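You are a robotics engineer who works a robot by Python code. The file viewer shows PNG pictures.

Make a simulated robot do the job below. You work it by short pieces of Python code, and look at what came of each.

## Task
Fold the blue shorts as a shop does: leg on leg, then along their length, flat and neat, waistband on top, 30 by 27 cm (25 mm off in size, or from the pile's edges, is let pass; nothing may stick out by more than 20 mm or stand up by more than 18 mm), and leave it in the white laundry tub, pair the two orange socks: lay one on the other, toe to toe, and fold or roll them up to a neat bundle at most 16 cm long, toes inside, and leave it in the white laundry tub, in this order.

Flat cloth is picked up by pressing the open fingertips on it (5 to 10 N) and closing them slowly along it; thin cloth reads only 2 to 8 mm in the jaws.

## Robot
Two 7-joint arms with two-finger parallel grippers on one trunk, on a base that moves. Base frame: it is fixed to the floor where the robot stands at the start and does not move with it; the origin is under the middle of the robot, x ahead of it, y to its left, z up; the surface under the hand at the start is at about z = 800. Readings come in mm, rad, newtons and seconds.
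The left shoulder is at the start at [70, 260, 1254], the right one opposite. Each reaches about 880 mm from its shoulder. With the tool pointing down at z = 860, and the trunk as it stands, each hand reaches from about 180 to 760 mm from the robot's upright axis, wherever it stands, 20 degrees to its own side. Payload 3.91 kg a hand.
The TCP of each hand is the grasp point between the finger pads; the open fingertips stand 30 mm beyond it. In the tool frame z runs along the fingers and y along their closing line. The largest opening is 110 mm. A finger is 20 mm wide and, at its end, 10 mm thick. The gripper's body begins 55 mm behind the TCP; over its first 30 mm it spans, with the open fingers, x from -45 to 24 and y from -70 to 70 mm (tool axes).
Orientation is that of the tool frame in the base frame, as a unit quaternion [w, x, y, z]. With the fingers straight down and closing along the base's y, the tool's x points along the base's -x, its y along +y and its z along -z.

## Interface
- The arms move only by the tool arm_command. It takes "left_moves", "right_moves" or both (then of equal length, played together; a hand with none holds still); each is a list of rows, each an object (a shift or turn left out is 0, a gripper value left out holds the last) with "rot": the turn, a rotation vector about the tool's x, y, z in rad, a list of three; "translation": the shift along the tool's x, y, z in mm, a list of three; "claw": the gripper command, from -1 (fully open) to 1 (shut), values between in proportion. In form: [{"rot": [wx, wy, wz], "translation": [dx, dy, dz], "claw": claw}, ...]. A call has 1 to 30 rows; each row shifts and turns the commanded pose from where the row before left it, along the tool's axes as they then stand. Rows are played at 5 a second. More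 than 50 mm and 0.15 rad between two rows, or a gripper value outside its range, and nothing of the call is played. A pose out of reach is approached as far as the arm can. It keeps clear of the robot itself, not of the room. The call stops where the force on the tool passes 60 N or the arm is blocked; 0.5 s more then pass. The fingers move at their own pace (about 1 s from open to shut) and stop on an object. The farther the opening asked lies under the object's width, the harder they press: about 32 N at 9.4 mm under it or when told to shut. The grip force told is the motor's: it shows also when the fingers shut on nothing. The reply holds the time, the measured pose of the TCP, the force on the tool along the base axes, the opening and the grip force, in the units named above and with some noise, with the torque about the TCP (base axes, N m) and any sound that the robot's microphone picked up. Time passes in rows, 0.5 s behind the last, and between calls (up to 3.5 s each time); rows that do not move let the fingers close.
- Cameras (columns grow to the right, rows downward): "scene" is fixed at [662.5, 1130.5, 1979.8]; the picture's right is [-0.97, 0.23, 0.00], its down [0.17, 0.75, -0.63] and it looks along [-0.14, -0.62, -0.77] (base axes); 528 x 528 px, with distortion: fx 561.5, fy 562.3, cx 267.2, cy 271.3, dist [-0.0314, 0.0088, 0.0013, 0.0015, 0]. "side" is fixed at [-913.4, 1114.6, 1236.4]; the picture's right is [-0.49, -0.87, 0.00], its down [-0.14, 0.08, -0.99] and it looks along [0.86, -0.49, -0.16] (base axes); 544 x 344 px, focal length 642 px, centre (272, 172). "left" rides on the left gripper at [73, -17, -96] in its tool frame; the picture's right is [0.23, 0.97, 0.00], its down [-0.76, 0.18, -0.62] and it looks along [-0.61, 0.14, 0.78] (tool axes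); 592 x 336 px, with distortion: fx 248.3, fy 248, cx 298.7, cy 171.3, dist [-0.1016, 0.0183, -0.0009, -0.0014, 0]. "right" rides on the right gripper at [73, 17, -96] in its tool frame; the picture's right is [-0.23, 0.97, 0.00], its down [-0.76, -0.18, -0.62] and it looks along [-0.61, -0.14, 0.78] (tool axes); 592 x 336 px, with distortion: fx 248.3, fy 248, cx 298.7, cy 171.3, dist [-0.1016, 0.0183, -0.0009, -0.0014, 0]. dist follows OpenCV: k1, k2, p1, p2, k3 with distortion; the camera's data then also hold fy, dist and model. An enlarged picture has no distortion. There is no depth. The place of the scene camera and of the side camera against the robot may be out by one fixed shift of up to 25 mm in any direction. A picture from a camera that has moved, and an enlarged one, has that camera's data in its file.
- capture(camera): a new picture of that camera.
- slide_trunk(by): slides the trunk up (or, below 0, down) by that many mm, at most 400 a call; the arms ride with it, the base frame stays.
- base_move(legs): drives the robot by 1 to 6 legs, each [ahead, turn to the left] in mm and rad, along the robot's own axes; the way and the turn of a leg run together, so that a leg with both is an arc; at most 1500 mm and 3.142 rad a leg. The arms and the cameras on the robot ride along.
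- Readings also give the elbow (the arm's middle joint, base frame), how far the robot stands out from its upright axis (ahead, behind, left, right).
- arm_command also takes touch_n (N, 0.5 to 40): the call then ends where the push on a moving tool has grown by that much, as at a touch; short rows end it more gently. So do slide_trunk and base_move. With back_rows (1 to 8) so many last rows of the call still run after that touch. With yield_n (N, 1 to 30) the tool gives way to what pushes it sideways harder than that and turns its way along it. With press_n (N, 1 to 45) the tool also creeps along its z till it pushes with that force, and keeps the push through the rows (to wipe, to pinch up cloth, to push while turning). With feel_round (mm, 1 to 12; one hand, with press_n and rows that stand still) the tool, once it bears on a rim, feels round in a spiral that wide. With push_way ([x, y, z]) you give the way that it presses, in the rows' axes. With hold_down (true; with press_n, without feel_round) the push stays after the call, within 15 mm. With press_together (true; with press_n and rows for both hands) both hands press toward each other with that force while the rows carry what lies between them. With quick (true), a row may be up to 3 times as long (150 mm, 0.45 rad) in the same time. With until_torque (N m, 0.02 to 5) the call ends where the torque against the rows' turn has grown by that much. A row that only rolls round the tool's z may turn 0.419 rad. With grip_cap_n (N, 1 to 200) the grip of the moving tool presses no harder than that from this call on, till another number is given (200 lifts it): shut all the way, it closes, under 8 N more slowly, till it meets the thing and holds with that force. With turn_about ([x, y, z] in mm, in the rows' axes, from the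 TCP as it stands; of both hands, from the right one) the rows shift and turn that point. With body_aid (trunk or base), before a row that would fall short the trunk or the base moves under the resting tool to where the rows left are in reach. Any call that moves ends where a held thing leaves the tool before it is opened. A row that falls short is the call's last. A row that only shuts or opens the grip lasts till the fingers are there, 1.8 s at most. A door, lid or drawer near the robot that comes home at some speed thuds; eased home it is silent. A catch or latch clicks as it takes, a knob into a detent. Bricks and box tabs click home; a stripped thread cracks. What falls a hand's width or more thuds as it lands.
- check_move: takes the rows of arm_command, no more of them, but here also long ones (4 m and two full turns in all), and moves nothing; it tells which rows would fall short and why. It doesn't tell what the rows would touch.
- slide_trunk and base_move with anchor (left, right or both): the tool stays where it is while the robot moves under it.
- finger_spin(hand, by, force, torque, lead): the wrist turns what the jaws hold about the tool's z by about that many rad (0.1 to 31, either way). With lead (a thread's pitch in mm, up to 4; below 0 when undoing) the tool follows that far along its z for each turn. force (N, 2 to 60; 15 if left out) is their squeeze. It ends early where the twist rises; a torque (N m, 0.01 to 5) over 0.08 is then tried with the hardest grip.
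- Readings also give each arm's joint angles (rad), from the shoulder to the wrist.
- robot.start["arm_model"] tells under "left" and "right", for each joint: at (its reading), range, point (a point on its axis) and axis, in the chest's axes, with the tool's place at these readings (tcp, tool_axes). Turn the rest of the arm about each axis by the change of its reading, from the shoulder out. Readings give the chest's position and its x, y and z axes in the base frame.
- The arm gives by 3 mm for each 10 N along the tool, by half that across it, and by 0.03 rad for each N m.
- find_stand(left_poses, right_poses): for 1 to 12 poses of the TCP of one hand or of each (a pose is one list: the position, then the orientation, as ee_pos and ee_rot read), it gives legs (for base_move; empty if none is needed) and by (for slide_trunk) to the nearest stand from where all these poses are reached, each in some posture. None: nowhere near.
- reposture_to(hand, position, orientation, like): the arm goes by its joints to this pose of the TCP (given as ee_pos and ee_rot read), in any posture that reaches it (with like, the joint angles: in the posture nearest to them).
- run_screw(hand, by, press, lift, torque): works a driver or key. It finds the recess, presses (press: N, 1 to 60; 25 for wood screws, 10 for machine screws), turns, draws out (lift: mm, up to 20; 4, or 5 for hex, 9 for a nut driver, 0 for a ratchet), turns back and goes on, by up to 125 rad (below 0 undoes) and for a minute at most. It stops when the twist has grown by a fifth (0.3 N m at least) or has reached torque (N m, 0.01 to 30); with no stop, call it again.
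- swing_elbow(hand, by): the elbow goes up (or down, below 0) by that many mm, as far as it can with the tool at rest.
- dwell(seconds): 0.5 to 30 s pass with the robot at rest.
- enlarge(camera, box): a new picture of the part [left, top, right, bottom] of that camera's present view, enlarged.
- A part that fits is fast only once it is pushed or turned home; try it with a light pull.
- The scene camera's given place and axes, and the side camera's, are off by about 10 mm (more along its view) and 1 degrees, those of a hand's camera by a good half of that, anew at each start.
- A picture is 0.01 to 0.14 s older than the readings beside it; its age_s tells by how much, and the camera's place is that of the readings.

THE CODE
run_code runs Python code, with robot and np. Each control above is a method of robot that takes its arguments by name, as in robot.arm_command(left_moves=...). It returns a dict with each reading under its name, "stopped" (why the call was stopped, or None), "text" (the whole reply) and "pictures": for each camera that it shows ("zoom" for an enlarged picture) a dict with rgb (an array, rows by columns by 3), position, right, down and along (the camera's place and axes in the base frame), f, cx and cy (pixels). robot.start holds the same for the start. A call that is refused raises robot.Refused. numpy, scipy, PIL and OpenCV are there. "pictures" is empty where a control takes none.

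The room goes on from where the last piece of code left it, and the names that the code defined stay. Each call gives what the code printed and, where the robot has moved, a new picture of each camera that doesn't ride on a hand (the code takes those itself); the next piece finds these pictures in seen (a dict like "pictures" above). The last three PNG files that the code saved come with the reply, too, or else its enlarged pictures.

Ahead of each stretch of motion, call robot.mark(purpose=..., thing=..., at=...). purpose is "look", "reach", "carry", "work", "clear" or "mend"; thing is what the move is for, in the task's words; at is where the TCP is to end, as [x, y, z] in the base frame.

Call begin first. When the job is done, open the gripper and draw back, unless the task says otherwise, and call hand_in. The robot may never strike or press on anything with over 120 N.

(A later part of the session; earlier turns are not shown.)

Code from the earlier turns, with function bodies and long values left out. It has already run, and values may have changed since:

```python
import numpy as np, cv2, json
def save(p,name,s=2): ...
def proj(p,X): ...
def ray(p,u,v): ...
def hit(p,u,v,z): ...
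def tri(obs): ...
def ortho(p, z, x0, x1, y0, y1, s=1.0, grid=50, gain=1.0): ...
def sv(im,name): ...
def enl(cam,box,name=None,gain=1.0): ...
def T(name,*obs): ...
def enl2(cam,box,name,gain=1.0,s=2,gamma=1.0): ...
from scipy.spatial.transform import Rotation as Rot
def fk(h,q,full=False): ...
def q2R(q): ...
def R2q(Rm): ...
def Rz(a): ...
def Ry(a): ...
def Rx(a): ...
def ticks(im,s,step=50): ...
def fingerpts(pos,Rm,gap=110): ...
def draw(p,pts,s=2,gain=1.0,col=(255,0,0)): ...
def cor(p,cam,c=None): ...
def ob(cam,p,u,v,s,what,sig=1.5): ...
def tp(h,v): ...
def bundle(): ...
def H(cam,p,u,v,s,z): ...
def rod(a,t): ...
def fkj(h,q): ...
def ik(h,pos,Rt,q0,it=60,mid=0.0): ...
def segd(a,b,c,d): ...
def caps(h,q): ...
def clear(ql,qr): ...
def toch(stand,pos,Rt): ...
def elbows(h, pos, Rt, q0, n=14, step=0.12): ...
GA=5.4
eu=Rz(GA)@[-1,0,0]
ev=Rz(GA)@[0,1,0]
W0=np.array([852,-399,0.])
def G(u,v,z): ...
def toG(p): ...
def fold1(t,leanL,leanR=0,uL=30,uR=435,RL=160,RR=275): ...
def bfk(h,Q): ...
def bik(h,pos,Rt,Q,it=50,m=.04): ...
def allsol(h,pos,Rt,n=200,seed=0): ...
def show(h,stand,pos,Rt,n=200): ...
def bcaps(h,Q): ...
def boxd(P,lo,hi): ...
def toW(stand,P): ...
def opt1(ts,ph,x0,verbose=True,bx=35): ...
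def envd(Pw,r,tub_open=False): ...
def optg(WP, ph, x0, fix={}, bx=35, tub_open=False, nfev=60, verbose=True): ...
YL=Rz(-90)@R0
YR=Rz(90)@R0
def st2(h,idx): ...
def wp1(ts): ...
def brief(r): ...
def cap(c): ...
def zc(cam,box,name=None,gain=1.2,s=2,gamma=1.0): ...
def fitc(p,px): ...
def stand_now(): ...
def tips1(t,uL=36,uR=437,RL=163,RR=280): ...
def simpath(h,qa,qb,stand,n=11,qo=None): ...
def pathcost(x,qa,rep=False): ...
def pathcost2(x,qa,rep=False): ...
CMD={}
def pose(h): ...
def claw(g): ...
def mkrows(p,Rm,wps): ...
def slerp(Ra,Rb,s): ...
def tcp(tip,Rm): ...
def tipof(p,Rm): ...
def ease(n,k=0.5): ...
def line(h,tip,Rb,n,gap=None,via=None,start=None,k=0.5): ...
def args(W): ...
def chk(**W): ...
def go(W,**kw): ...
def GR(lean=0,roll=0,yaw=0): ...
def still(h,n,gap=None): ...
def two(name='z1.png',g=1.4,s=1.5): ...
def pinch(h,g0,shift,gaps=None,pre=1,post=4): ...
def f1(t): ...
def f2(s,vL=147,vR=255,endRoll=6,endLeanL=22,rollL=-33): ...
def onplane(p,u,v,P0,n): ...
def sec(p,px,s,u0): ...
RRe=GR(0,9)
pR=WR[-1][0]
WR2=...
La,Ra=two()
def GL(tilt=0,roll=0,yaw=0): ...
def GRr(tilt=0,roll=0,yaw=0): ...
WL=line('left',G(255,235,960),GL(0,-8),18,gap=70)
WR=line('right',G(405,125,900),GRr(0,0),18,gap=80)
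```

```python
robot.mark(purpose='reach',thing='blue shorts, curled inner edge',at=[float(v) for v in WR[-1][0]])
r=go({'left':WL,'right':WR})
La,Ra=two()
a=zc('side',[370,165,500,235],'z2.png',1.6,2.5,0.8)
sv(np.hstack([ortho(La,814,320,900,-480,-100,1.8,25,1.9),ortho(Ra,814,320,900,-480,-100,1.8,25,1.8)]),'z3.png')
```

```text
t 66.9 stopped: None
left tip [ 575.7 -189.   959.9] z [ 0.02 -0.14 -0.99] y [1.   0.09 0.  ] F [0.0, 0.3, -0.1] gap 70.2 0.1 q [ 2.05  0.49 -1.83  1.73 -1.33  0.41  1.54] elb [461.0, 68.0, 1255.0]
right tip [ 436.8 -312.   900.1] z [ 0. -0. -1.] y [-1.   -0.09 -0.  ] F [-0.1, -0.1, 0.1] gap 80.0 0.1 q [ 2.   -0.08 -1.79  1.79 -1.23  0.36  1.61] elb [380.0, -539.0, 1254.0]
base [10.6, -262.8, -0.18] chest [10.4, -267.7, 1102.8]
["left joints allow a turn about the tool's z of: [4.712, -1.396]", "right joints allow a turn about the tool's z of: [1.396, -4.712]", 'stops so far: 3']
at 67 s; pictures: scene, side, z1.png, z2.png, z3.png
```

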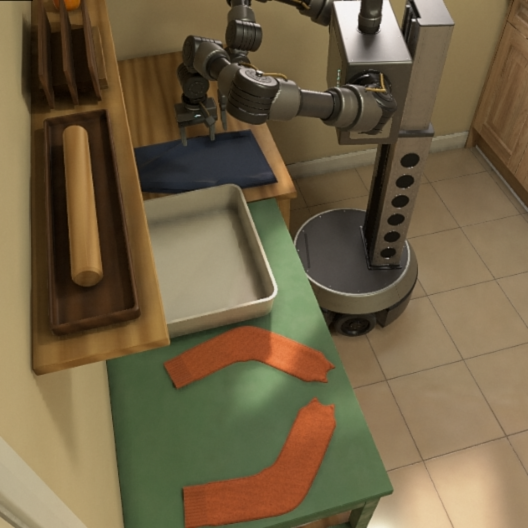

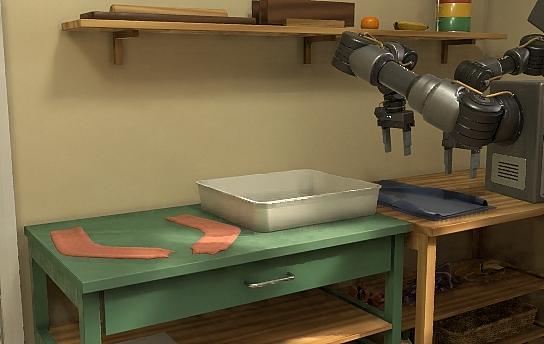

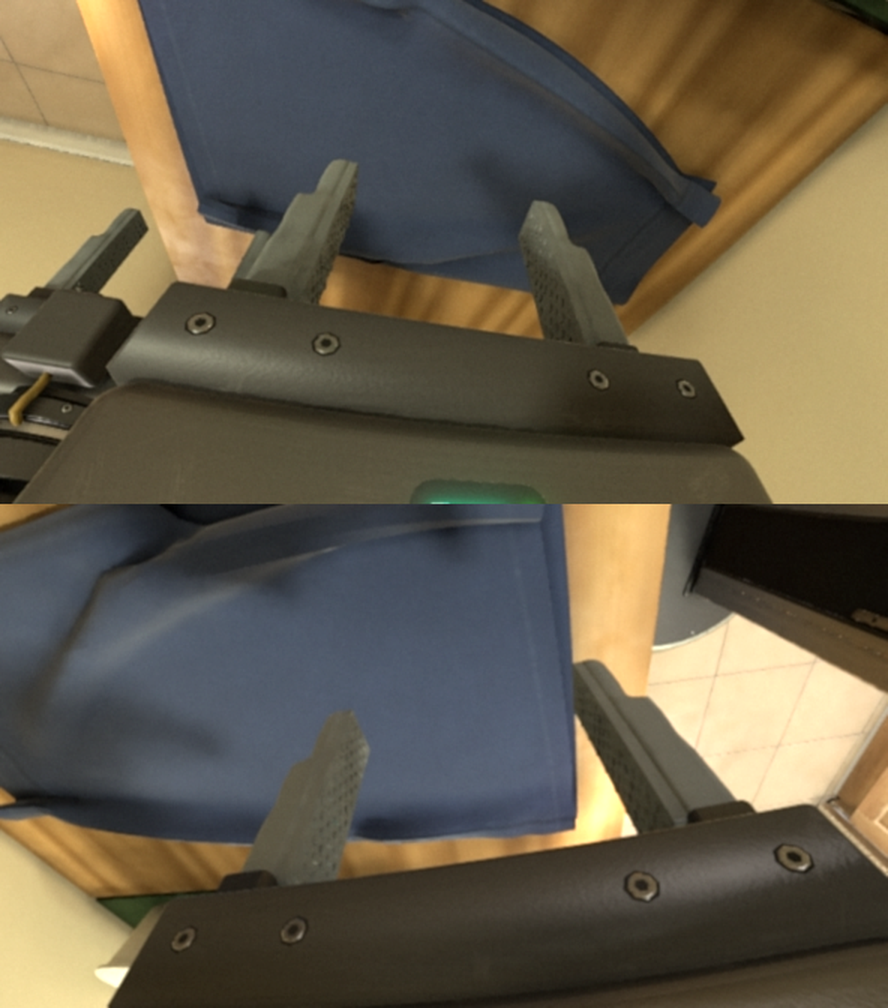

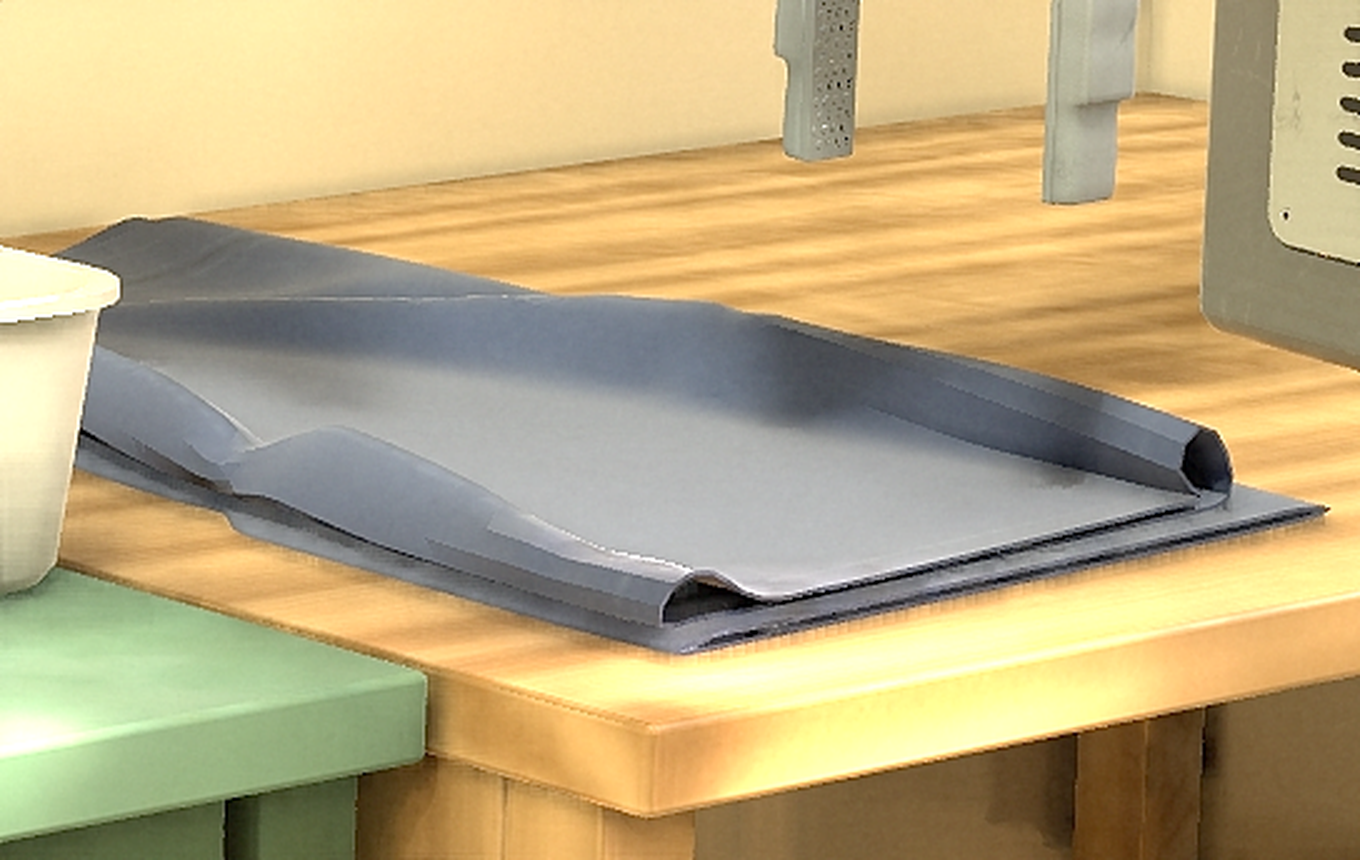

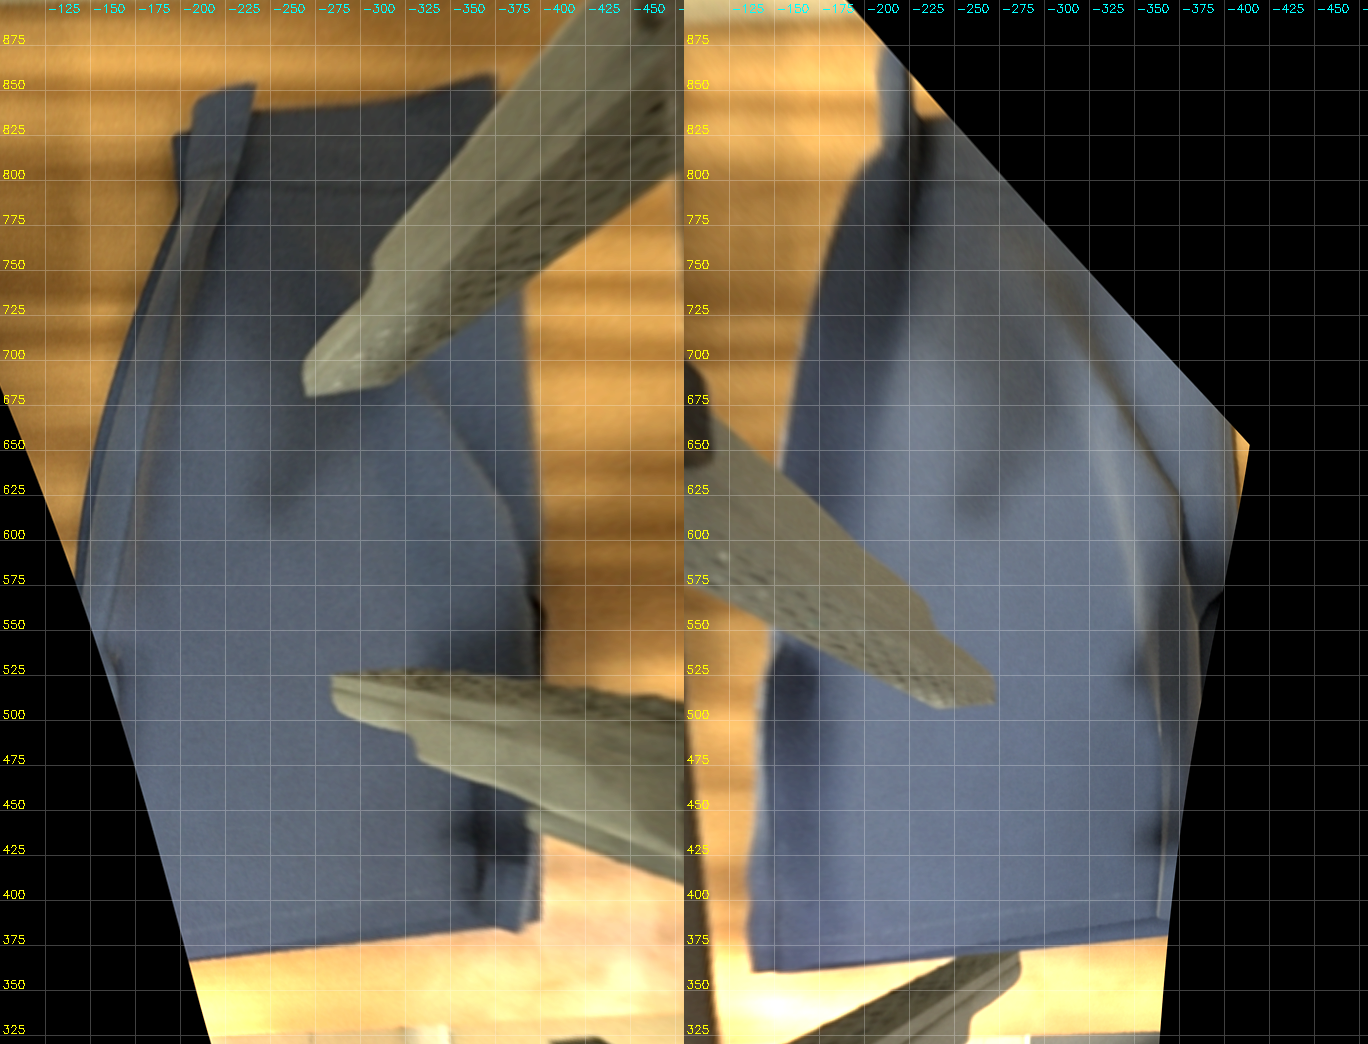

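```python
b=zc('scene',[120,85,290,255],'z1.png',2.0,2.4,0.8)
c=zc('right',[0,0,400,226],'z2.png',1.7,2.5,0.9)
sv(ortho(b,812,320,900,-480,-100,1.8,25,2.2),'z3.png')
```

```text
at 67 s; pictures: z1.png, z2.png, z3.png
```

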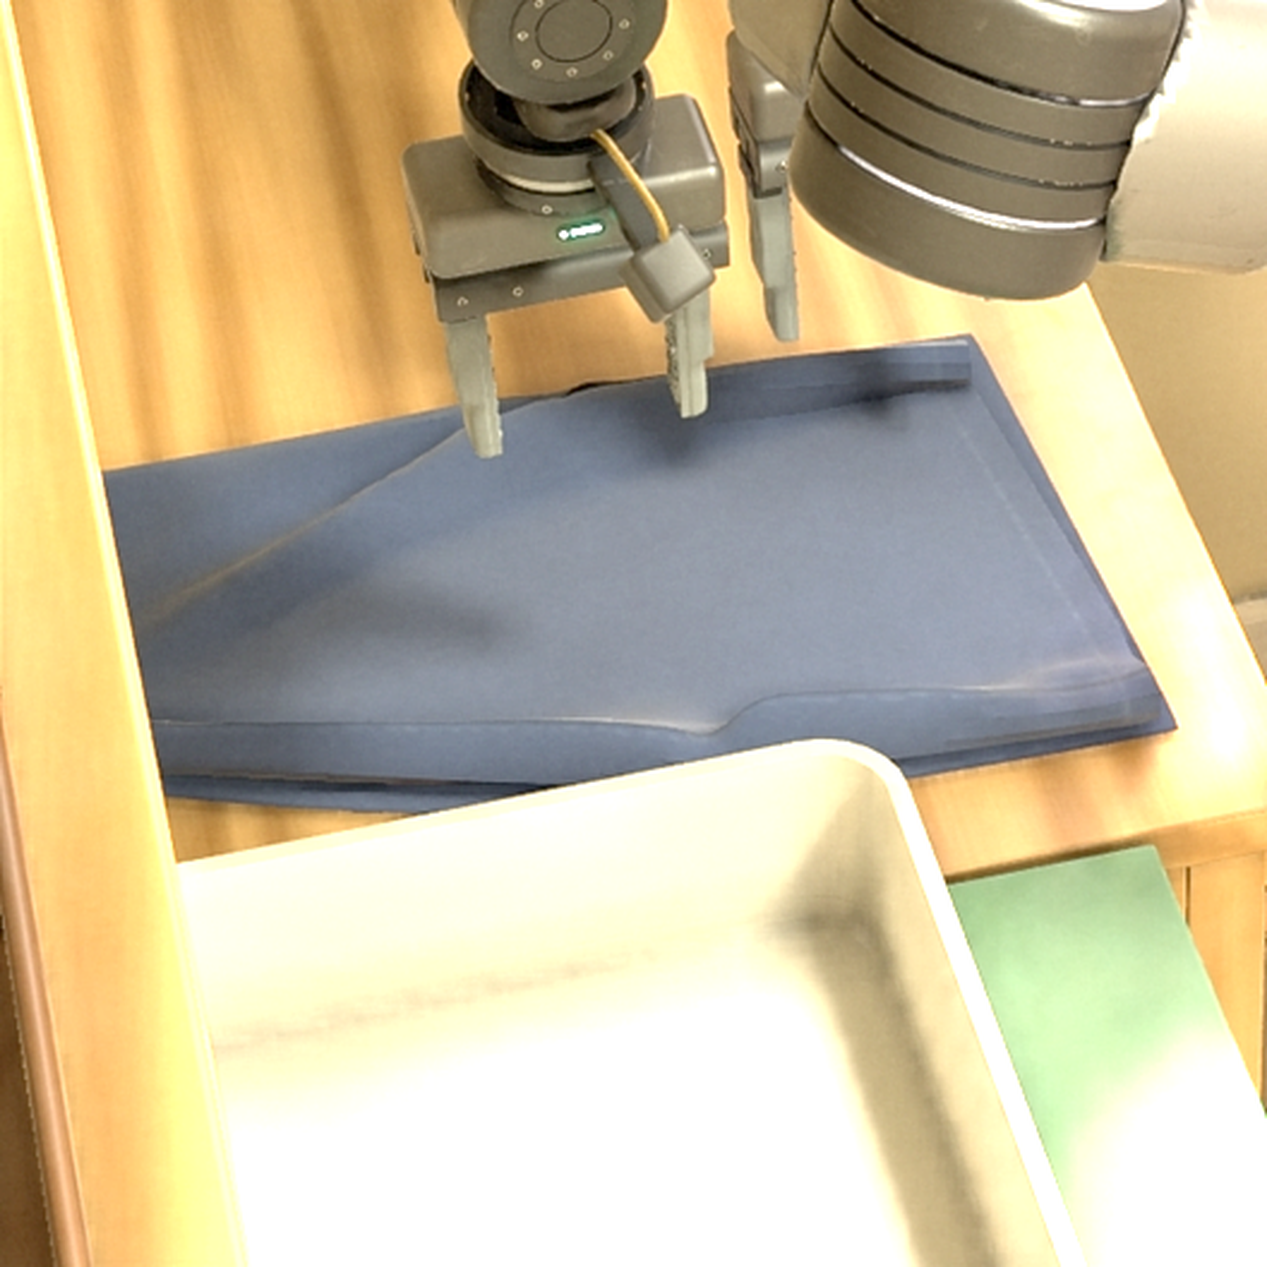

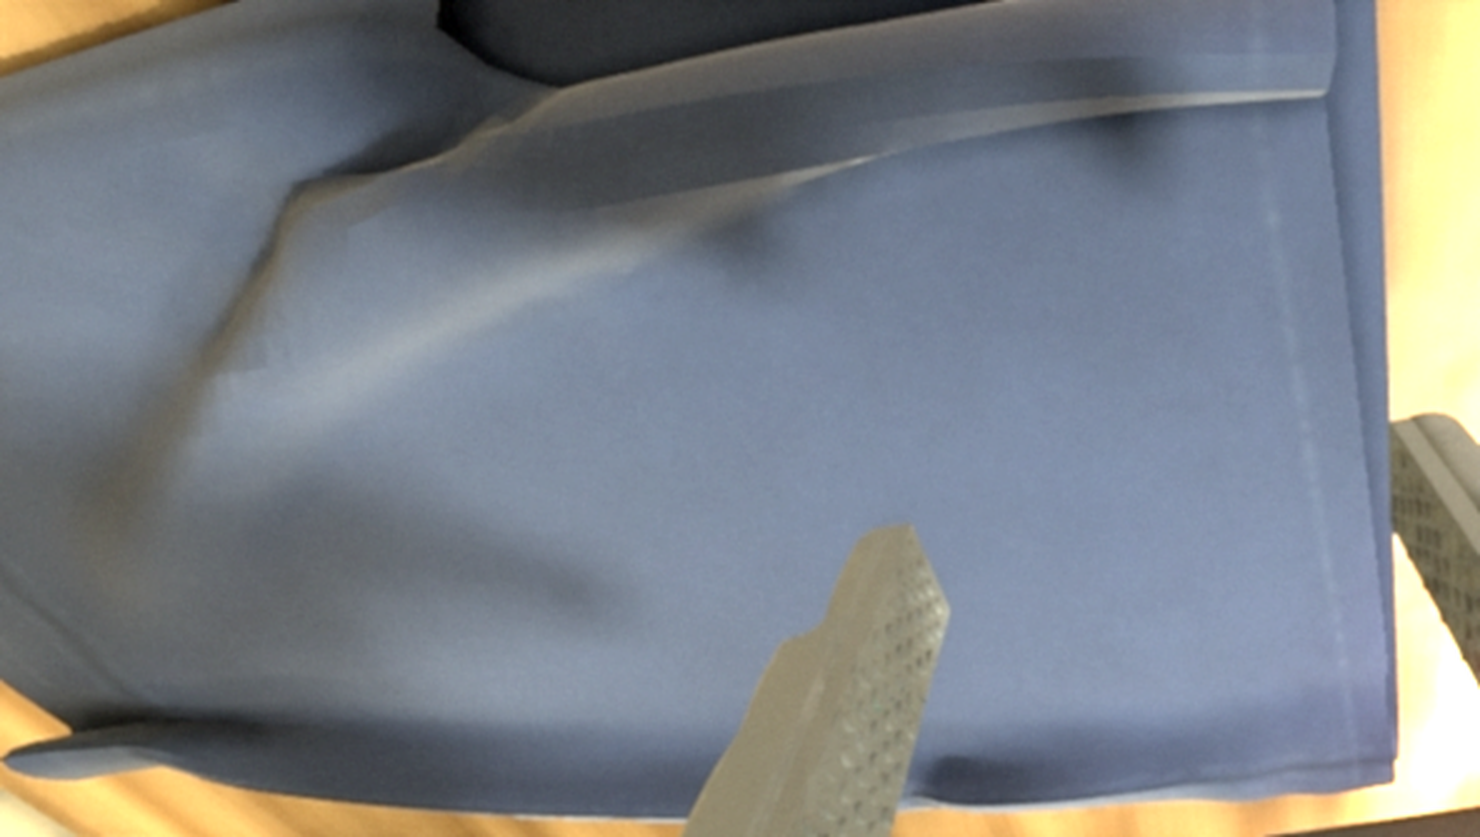

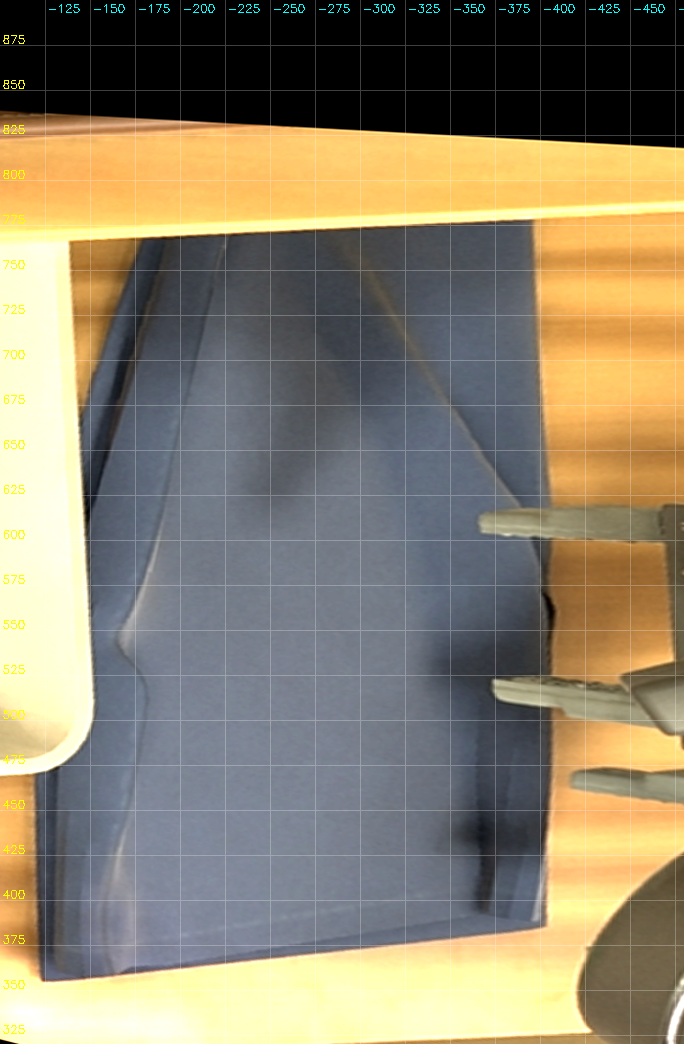

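```python
def path(h,pts,Rm=None,step=12,gap=None,start=None):
    p,Ra=start if start is not None else CMD.get(h,pose(h)); cur=tipof(p,Ra); Rm=Ra if Rm is None else Rm; out=[]
    for i,b in enumerate(pts):
        st_=step[i] if isinstance(step,(list,tuple)) else step
        b=np.array(b,float); ang=np.linalg.norm(Rot.from_matrix(Ra.T@Rm).as_rotvec())
        n=max(1,int(np.ceil(np.linalg.norm(b-cur)/st_)),int(np.ceil(ang/0.13)))
        for k in range(1,n+1):
            Rk=slerp(Ra,Rm,k/n); out.append((tcp(cur+(b-cur)*k/n,Rk),Rk,gap))
        cur=b; Ra=Rm
    return out
WR=path('right',[G(402,122,835),G(402,112,817),G(402,60,816),G(402,15,814),G(402,0,822),G(395,-5,860)],GRr(),[25,12,11,11,12,20],gap=80)
chk(right=WR)
robot.mark(purpose='mend',thing='blue shorts, smooth the curled inner edge',at=[float(v) for v in WR[-4][0]])
r=go({'right':WR})
La,Ra=two()
a=zc('side',[370,165,500,235],'z2.png',1.6,2.5,0.8)
b=zc('scene',[120,85,290,255],'z3.png',2.0,2.0,0.8)
```

```text
right_moves 19 max step 21.7 0.0
every row is in reach
t 71.1 stopped: None
left tip [ 576.  -188.9  959.7] z [ 0.02 -0.14 -0.99] y [1.   0.09 0.  ] F [0.0, 0.4, 0.1] gap 70.2 0.0 q [ 2.05  0.49 -1.83  1.73 -1.33  0.41  1.54] elb [462.0, 68.0, 1255.0]
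right tip [ 458.9 -440.5  860.5] z [ 0. -0. -1.] y [-1.  -0.1 -0. ] F [0.0, -0.3, 0.0] gap 80.0 0.1 q [ 1.95  0.21 -1.94  1.91 -1.18  0.26  1.4 ] elb [371.0, -649.0, 1233.0]
base [10.6, -262.8, -0.18] chest [10.5, -267.8, 1103.1]
["right joints allow a turn about the tool's z of: [1.571, -4.538]", 'stops so far: 3']
at 71 s; pictures: scene, side, z1.png, z2.png, z3.png
```

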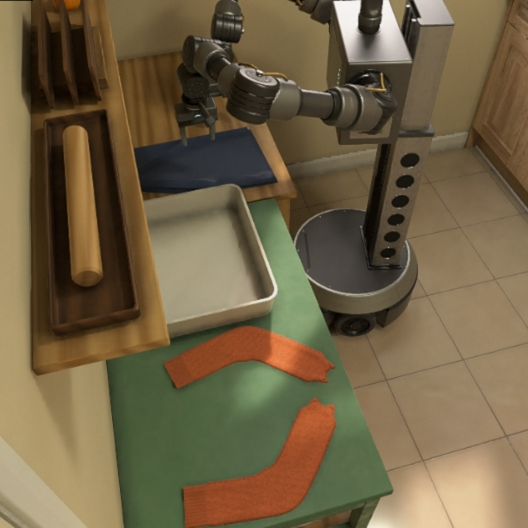

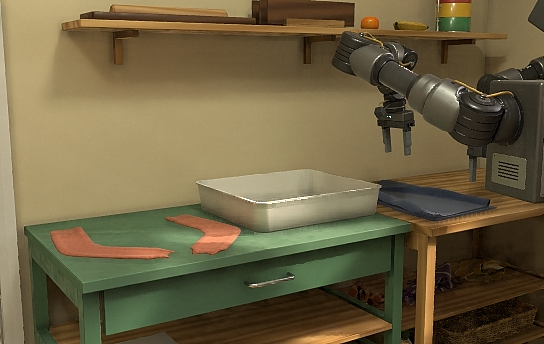

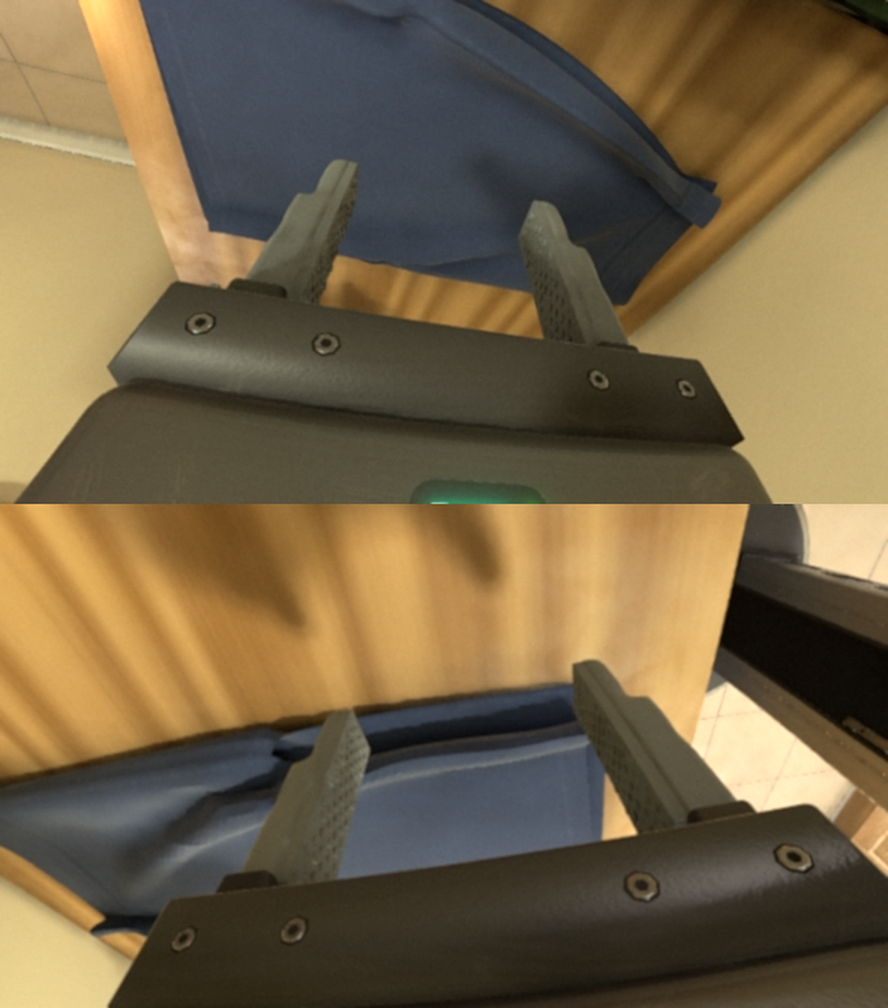

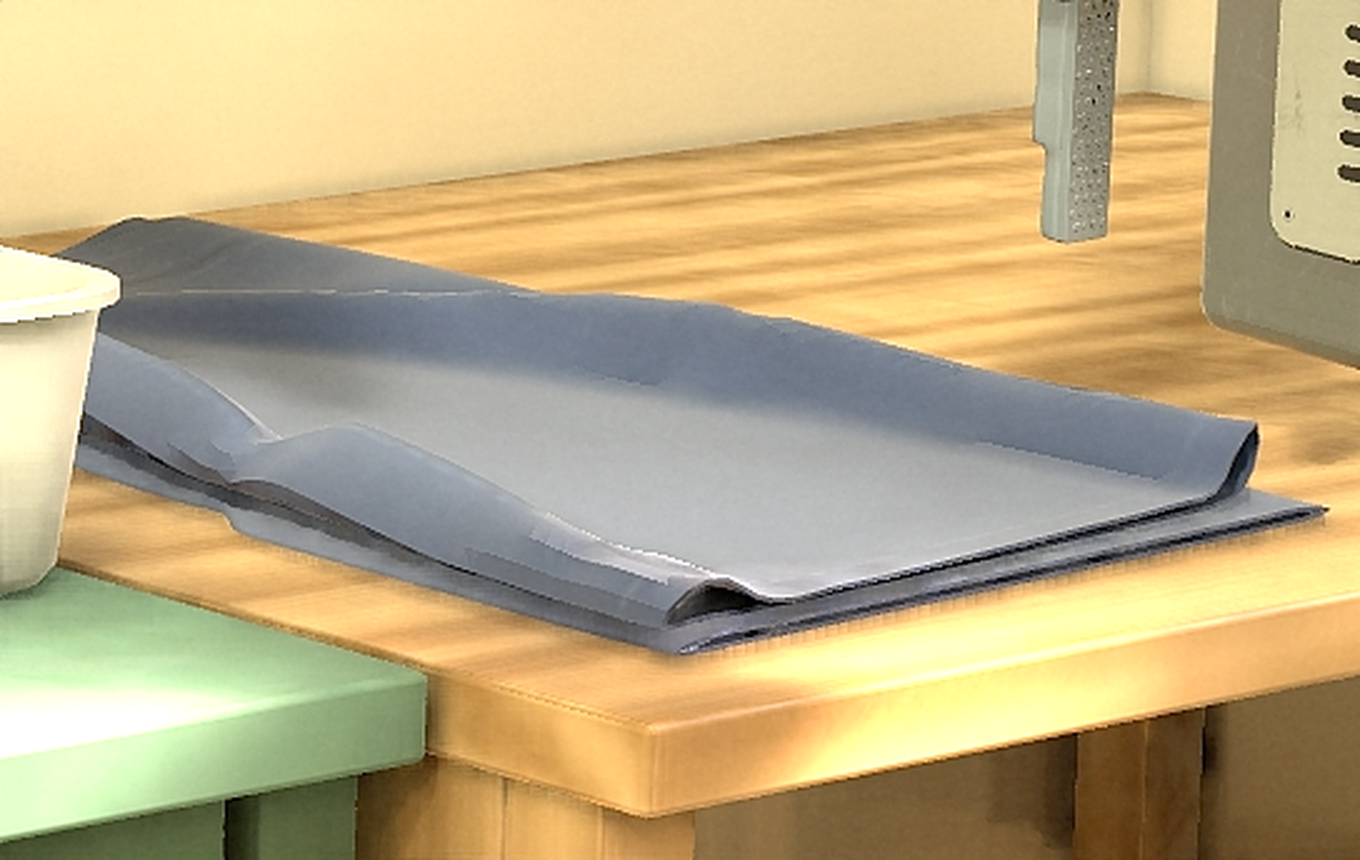

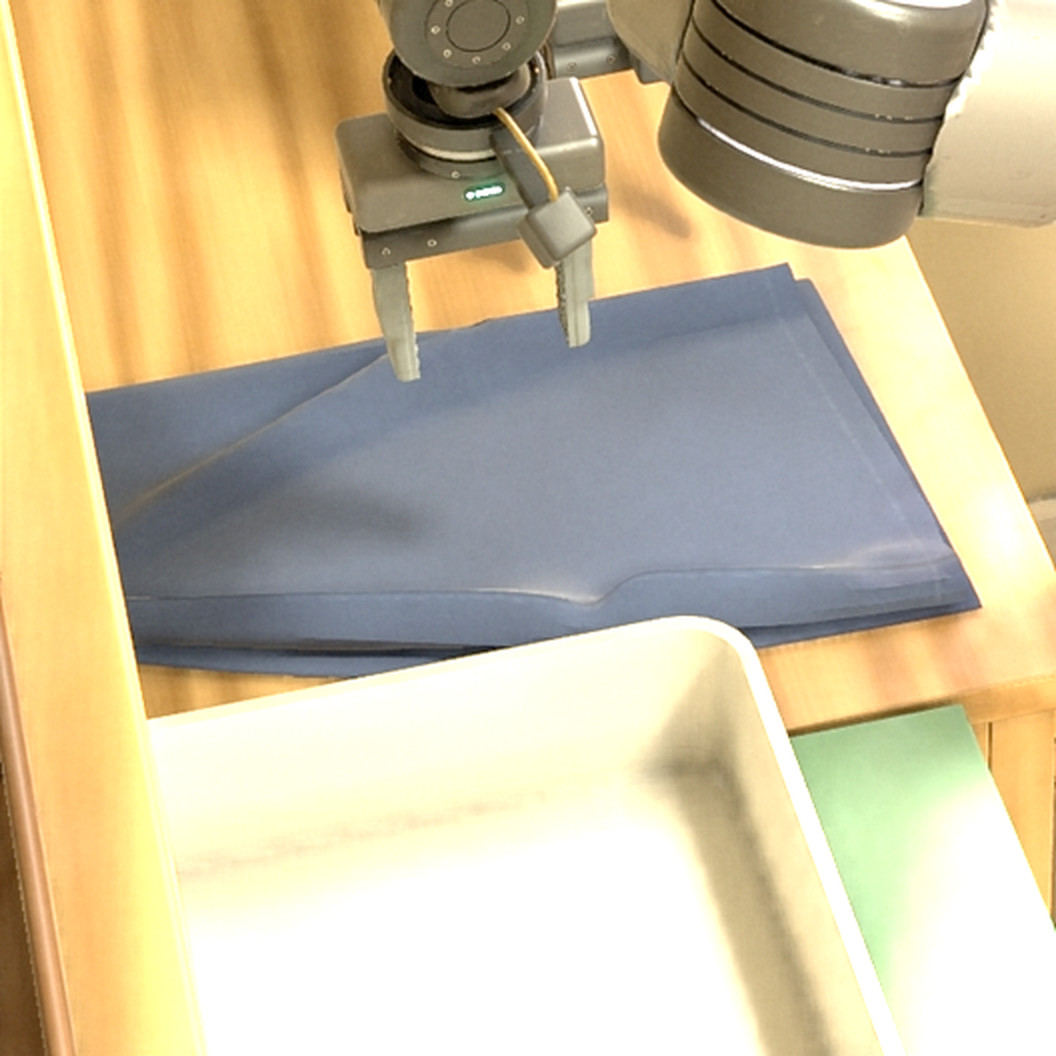

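```python
WR=path('right',[G(225,112,850)],GRr(0,14),22,gap=90)
WL=line('left',G(180,198,850),GL(0,-14),len(WR),gap=90)
WR+=path('right',[G(225,116,828),G(225,108,819),G(225,40,818),G(225,-5,815),G(228,-18,824),G(235,-18,862)],GRr(0,14),[25,13,11.4,11.3,16,20],gap=90,start=WR[-1][:2])
n=len(WR)-len(WL)
WL+=path('left',[G(180,196,828),G(180,202,819)],GL(0,-14),[25,13],gap=90,start=WL[-1][:2])
WL+=line('left',G(180,298,815),GL(0,-7),n-5,gap=90,start=WL[-1][:2],k=0)
WL+=path('left',[G(182,304,826),G(195,296,866)],GL(0,-7),[16,22],gap=90,start=WL[-1][:2])
print(len(WL),len(WR)); chk(left=WL,right=WR)
```

```text
26 26
left_moves 26 max step 22.1 0.013
right_moves 26 max step 22.4 0.024
every row is in reach
at 71 s; pictures: scene, side
```

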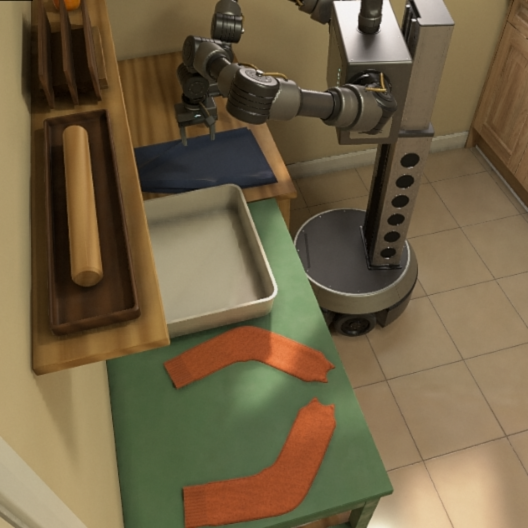

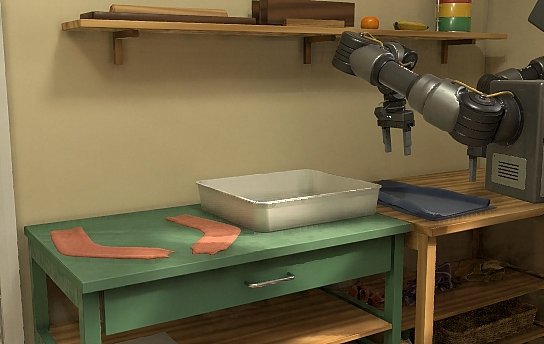

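```python
robot.mark(purpose='mend',thing='blue shorts, smooth ridge and outer edge',at=[float(v) for v in WR[-4][0]])
r=go({'left':WL,'right':WR})
La,Ra=two()
a=zc('side',[370,165,500,235],'z2.png',1.6,2.5,0.8)
b=zc('scene',[120,85,290,255],'z3.png',2.0,2.0,0.8)
```

```text
t 76.9 stopped: None
left tip [ 630.  -122.1  866.2] z [ 0.01 -0.12 -0.99] y [1.   0.09 0.  ] F [0.2, 0.1, -0.2] gap 90.1 0.1 q [ 1.94  0.56 -2.04  1.58 -1.17  0.34  1.31] elb [471.0, 92.0, 1209.0]
right tip [ 619.8 -438.3  863.2] z [-0.02  0.24 -0.97] y [-1.  -0.1 -0. ] F [-0.3, 0.1, 0.2] gap 89.7 0.0 q [ 1.86  0.07 -2.09  1.08 -1.05  0.65  0.85] elb [395.0, -601.0, 1194.0]
base [10.6, -262.8, -0.18] chest [10.6, -267.4, 1102.5]
["left joints allow a turn about the tool's z of: [4.363, -1.745]", "right joints allow a turn about the tool's z of: [2.443, -4.189]", 'stops so far: 3']
at 77 s; pictures: scene, side, z1.png, z2.png, z3.png
```

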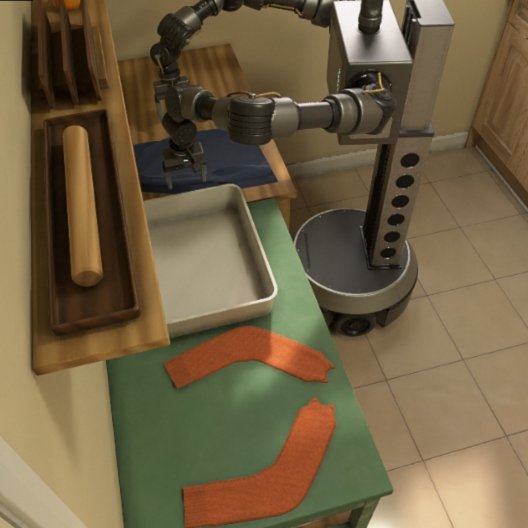

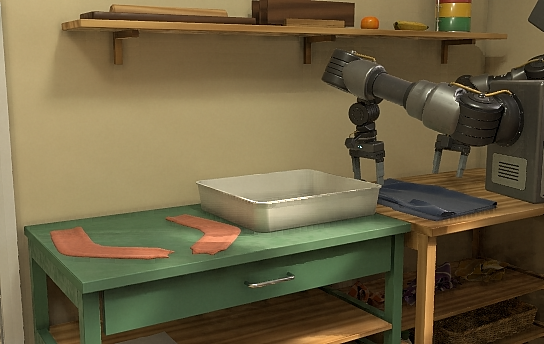

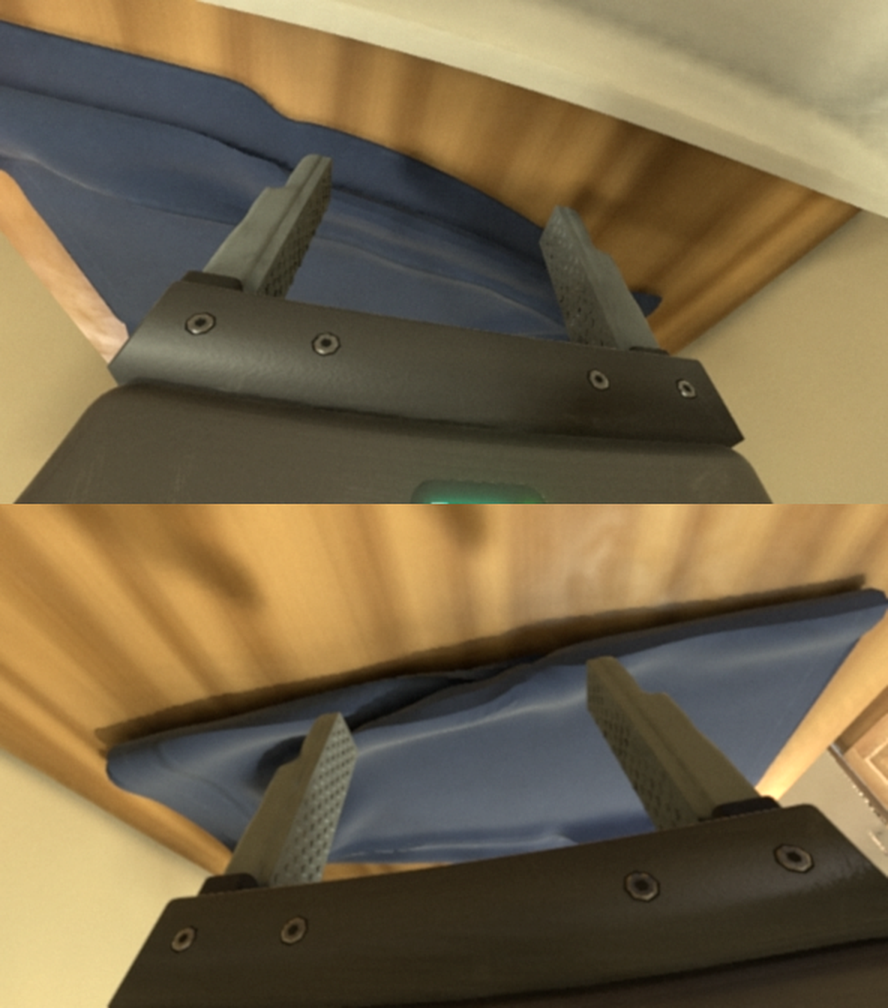

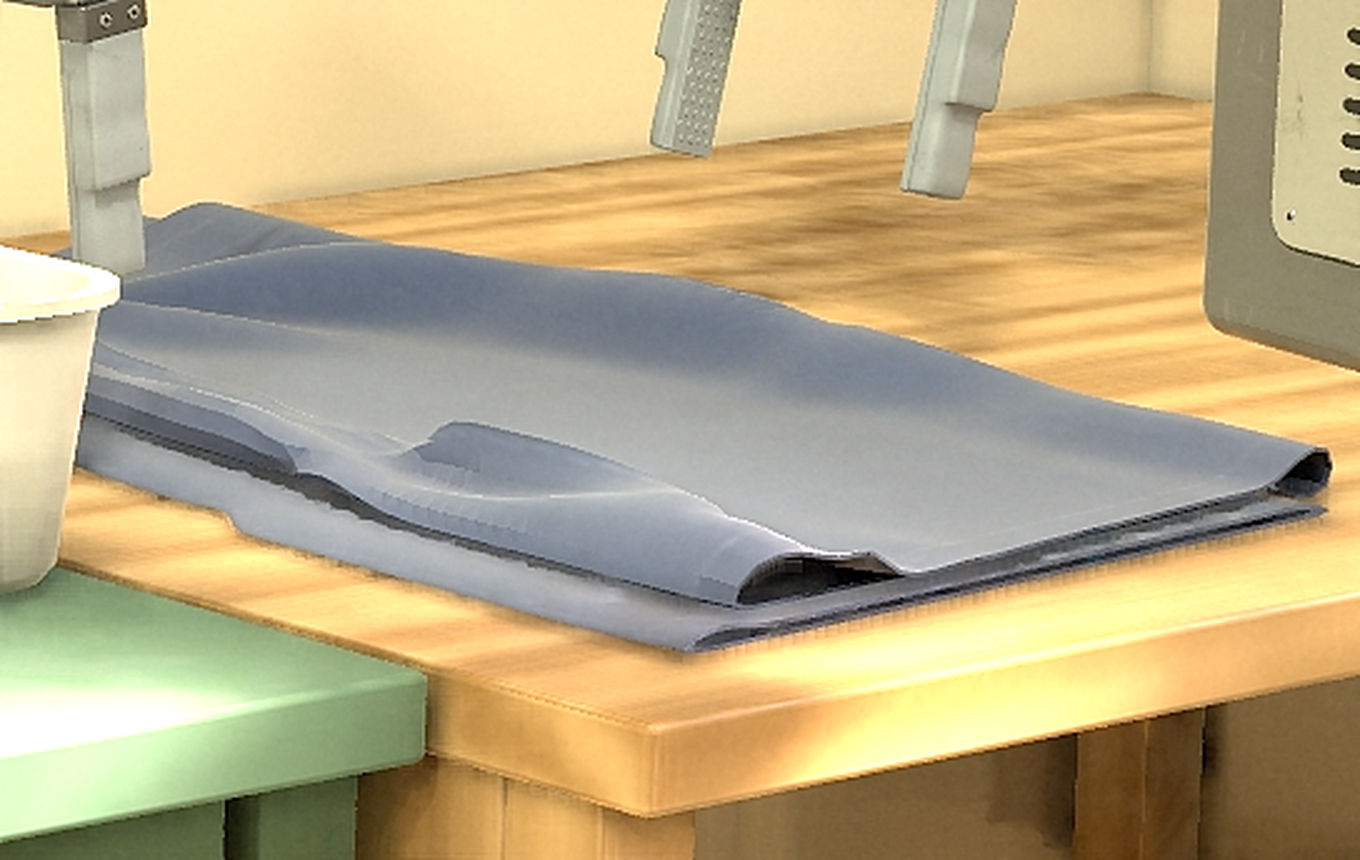

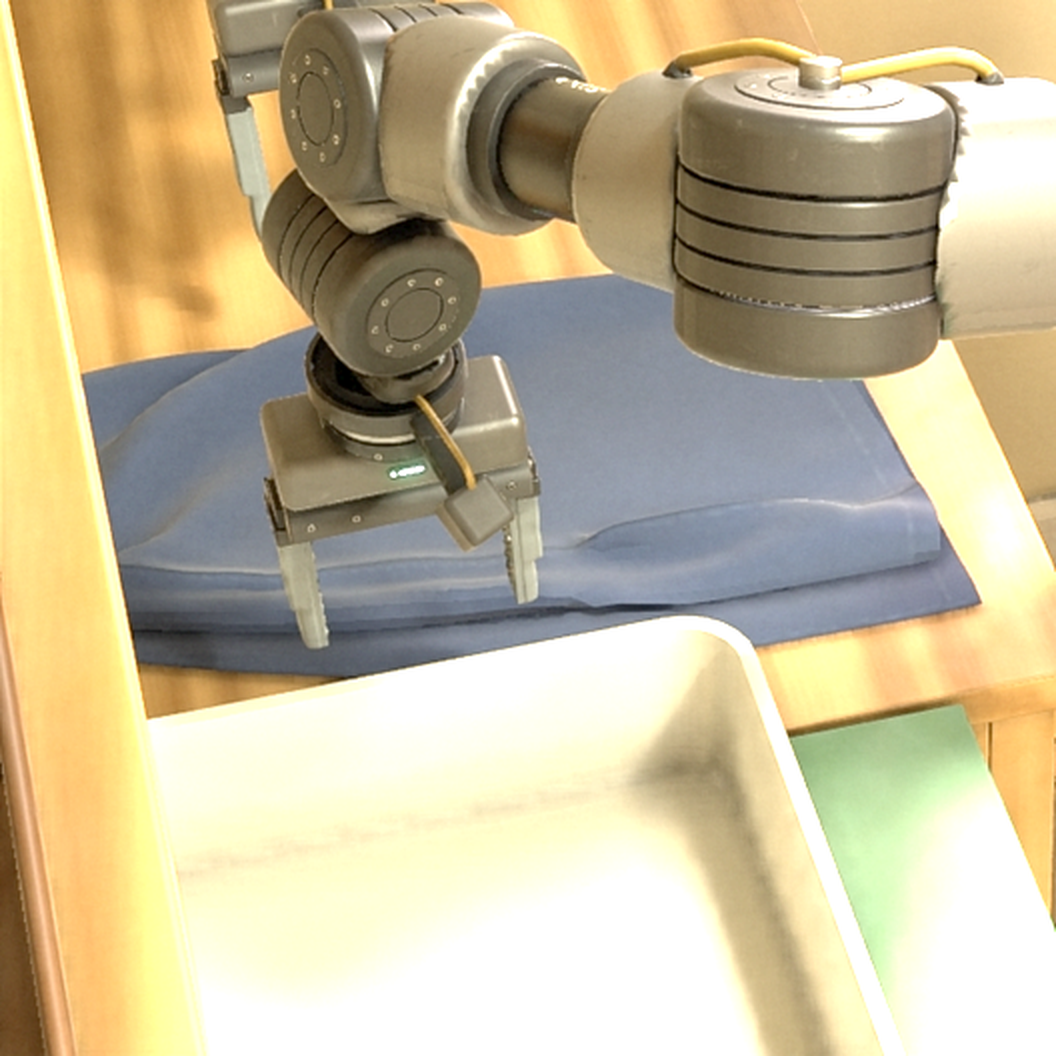

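```python
def gortho(p,z,u0,u1,v0,v1,s=2.0,grid=25,gain=1.8):
    us=np.arange(u0,u1,1/s); vs=np.arange(v1,v0,-1/s); V,U=np.meshgrid(vs,us)
    Pw=W0+U[...,None]*eu+V[...,None]*ev+[0,0,z]; uv=proj(p,Pw).astype(np.float32)
    im=np.clip(cv2.remap(p['rgb'],uv[...,0],uv[...,1],cv2.INTER_CUBIC)*float(gain),0,255).astype(np.uint8); ov=im.copy()
    for u in np.arange(np.ceil(u0/grid)*grid,u1,grid): cv2.line(ov,(0,int((u-u0)*s)),(im.shape[1],int((u-u0)*s)),(255,255,255),1)
    for v in np.arange(np.ceil(v0/grid)*grid,v1,grid): cv2.line(ov,(int((v1-v)*s),0),(int((v1-v)*s),im.shape[0]),(255,255,255),1)
    im=cv2.addWeighted(ov,0.18,im,0.82,0)
    for u in np.arange(np.ceil(u0/grid/2)*grid*2,u1,grid*2): cv2.putText(im,str(int(u)),(2,int((u-u0)*s)-2),0,0.4,(255,0,0),1)
    for v in np.arange(np.ceil(v0/grid/2)*grid*2,v1,grid*2): cv2.putText(im,str(int(v)),(int((v1-v)*s)+2,12),0,0.4,(255,0,0),1)
    return im
sv(np.hstack([gortho(La,810,-30,500,120,340),gortho(b,810,-30,500,-40,340,gain=2.2),gortho(Ra,812,-30,500,-40,140)]),'z1.png')
c=zc('right',[40,30,592,260],'z2.png',1.8,2.5,0.9)
d=zc('side',[425,190,505,230],'z3.png',1.6,2.5,0.8)
```

```text
at 77 s; pictures: z1.png, z2.png, z3.png
```

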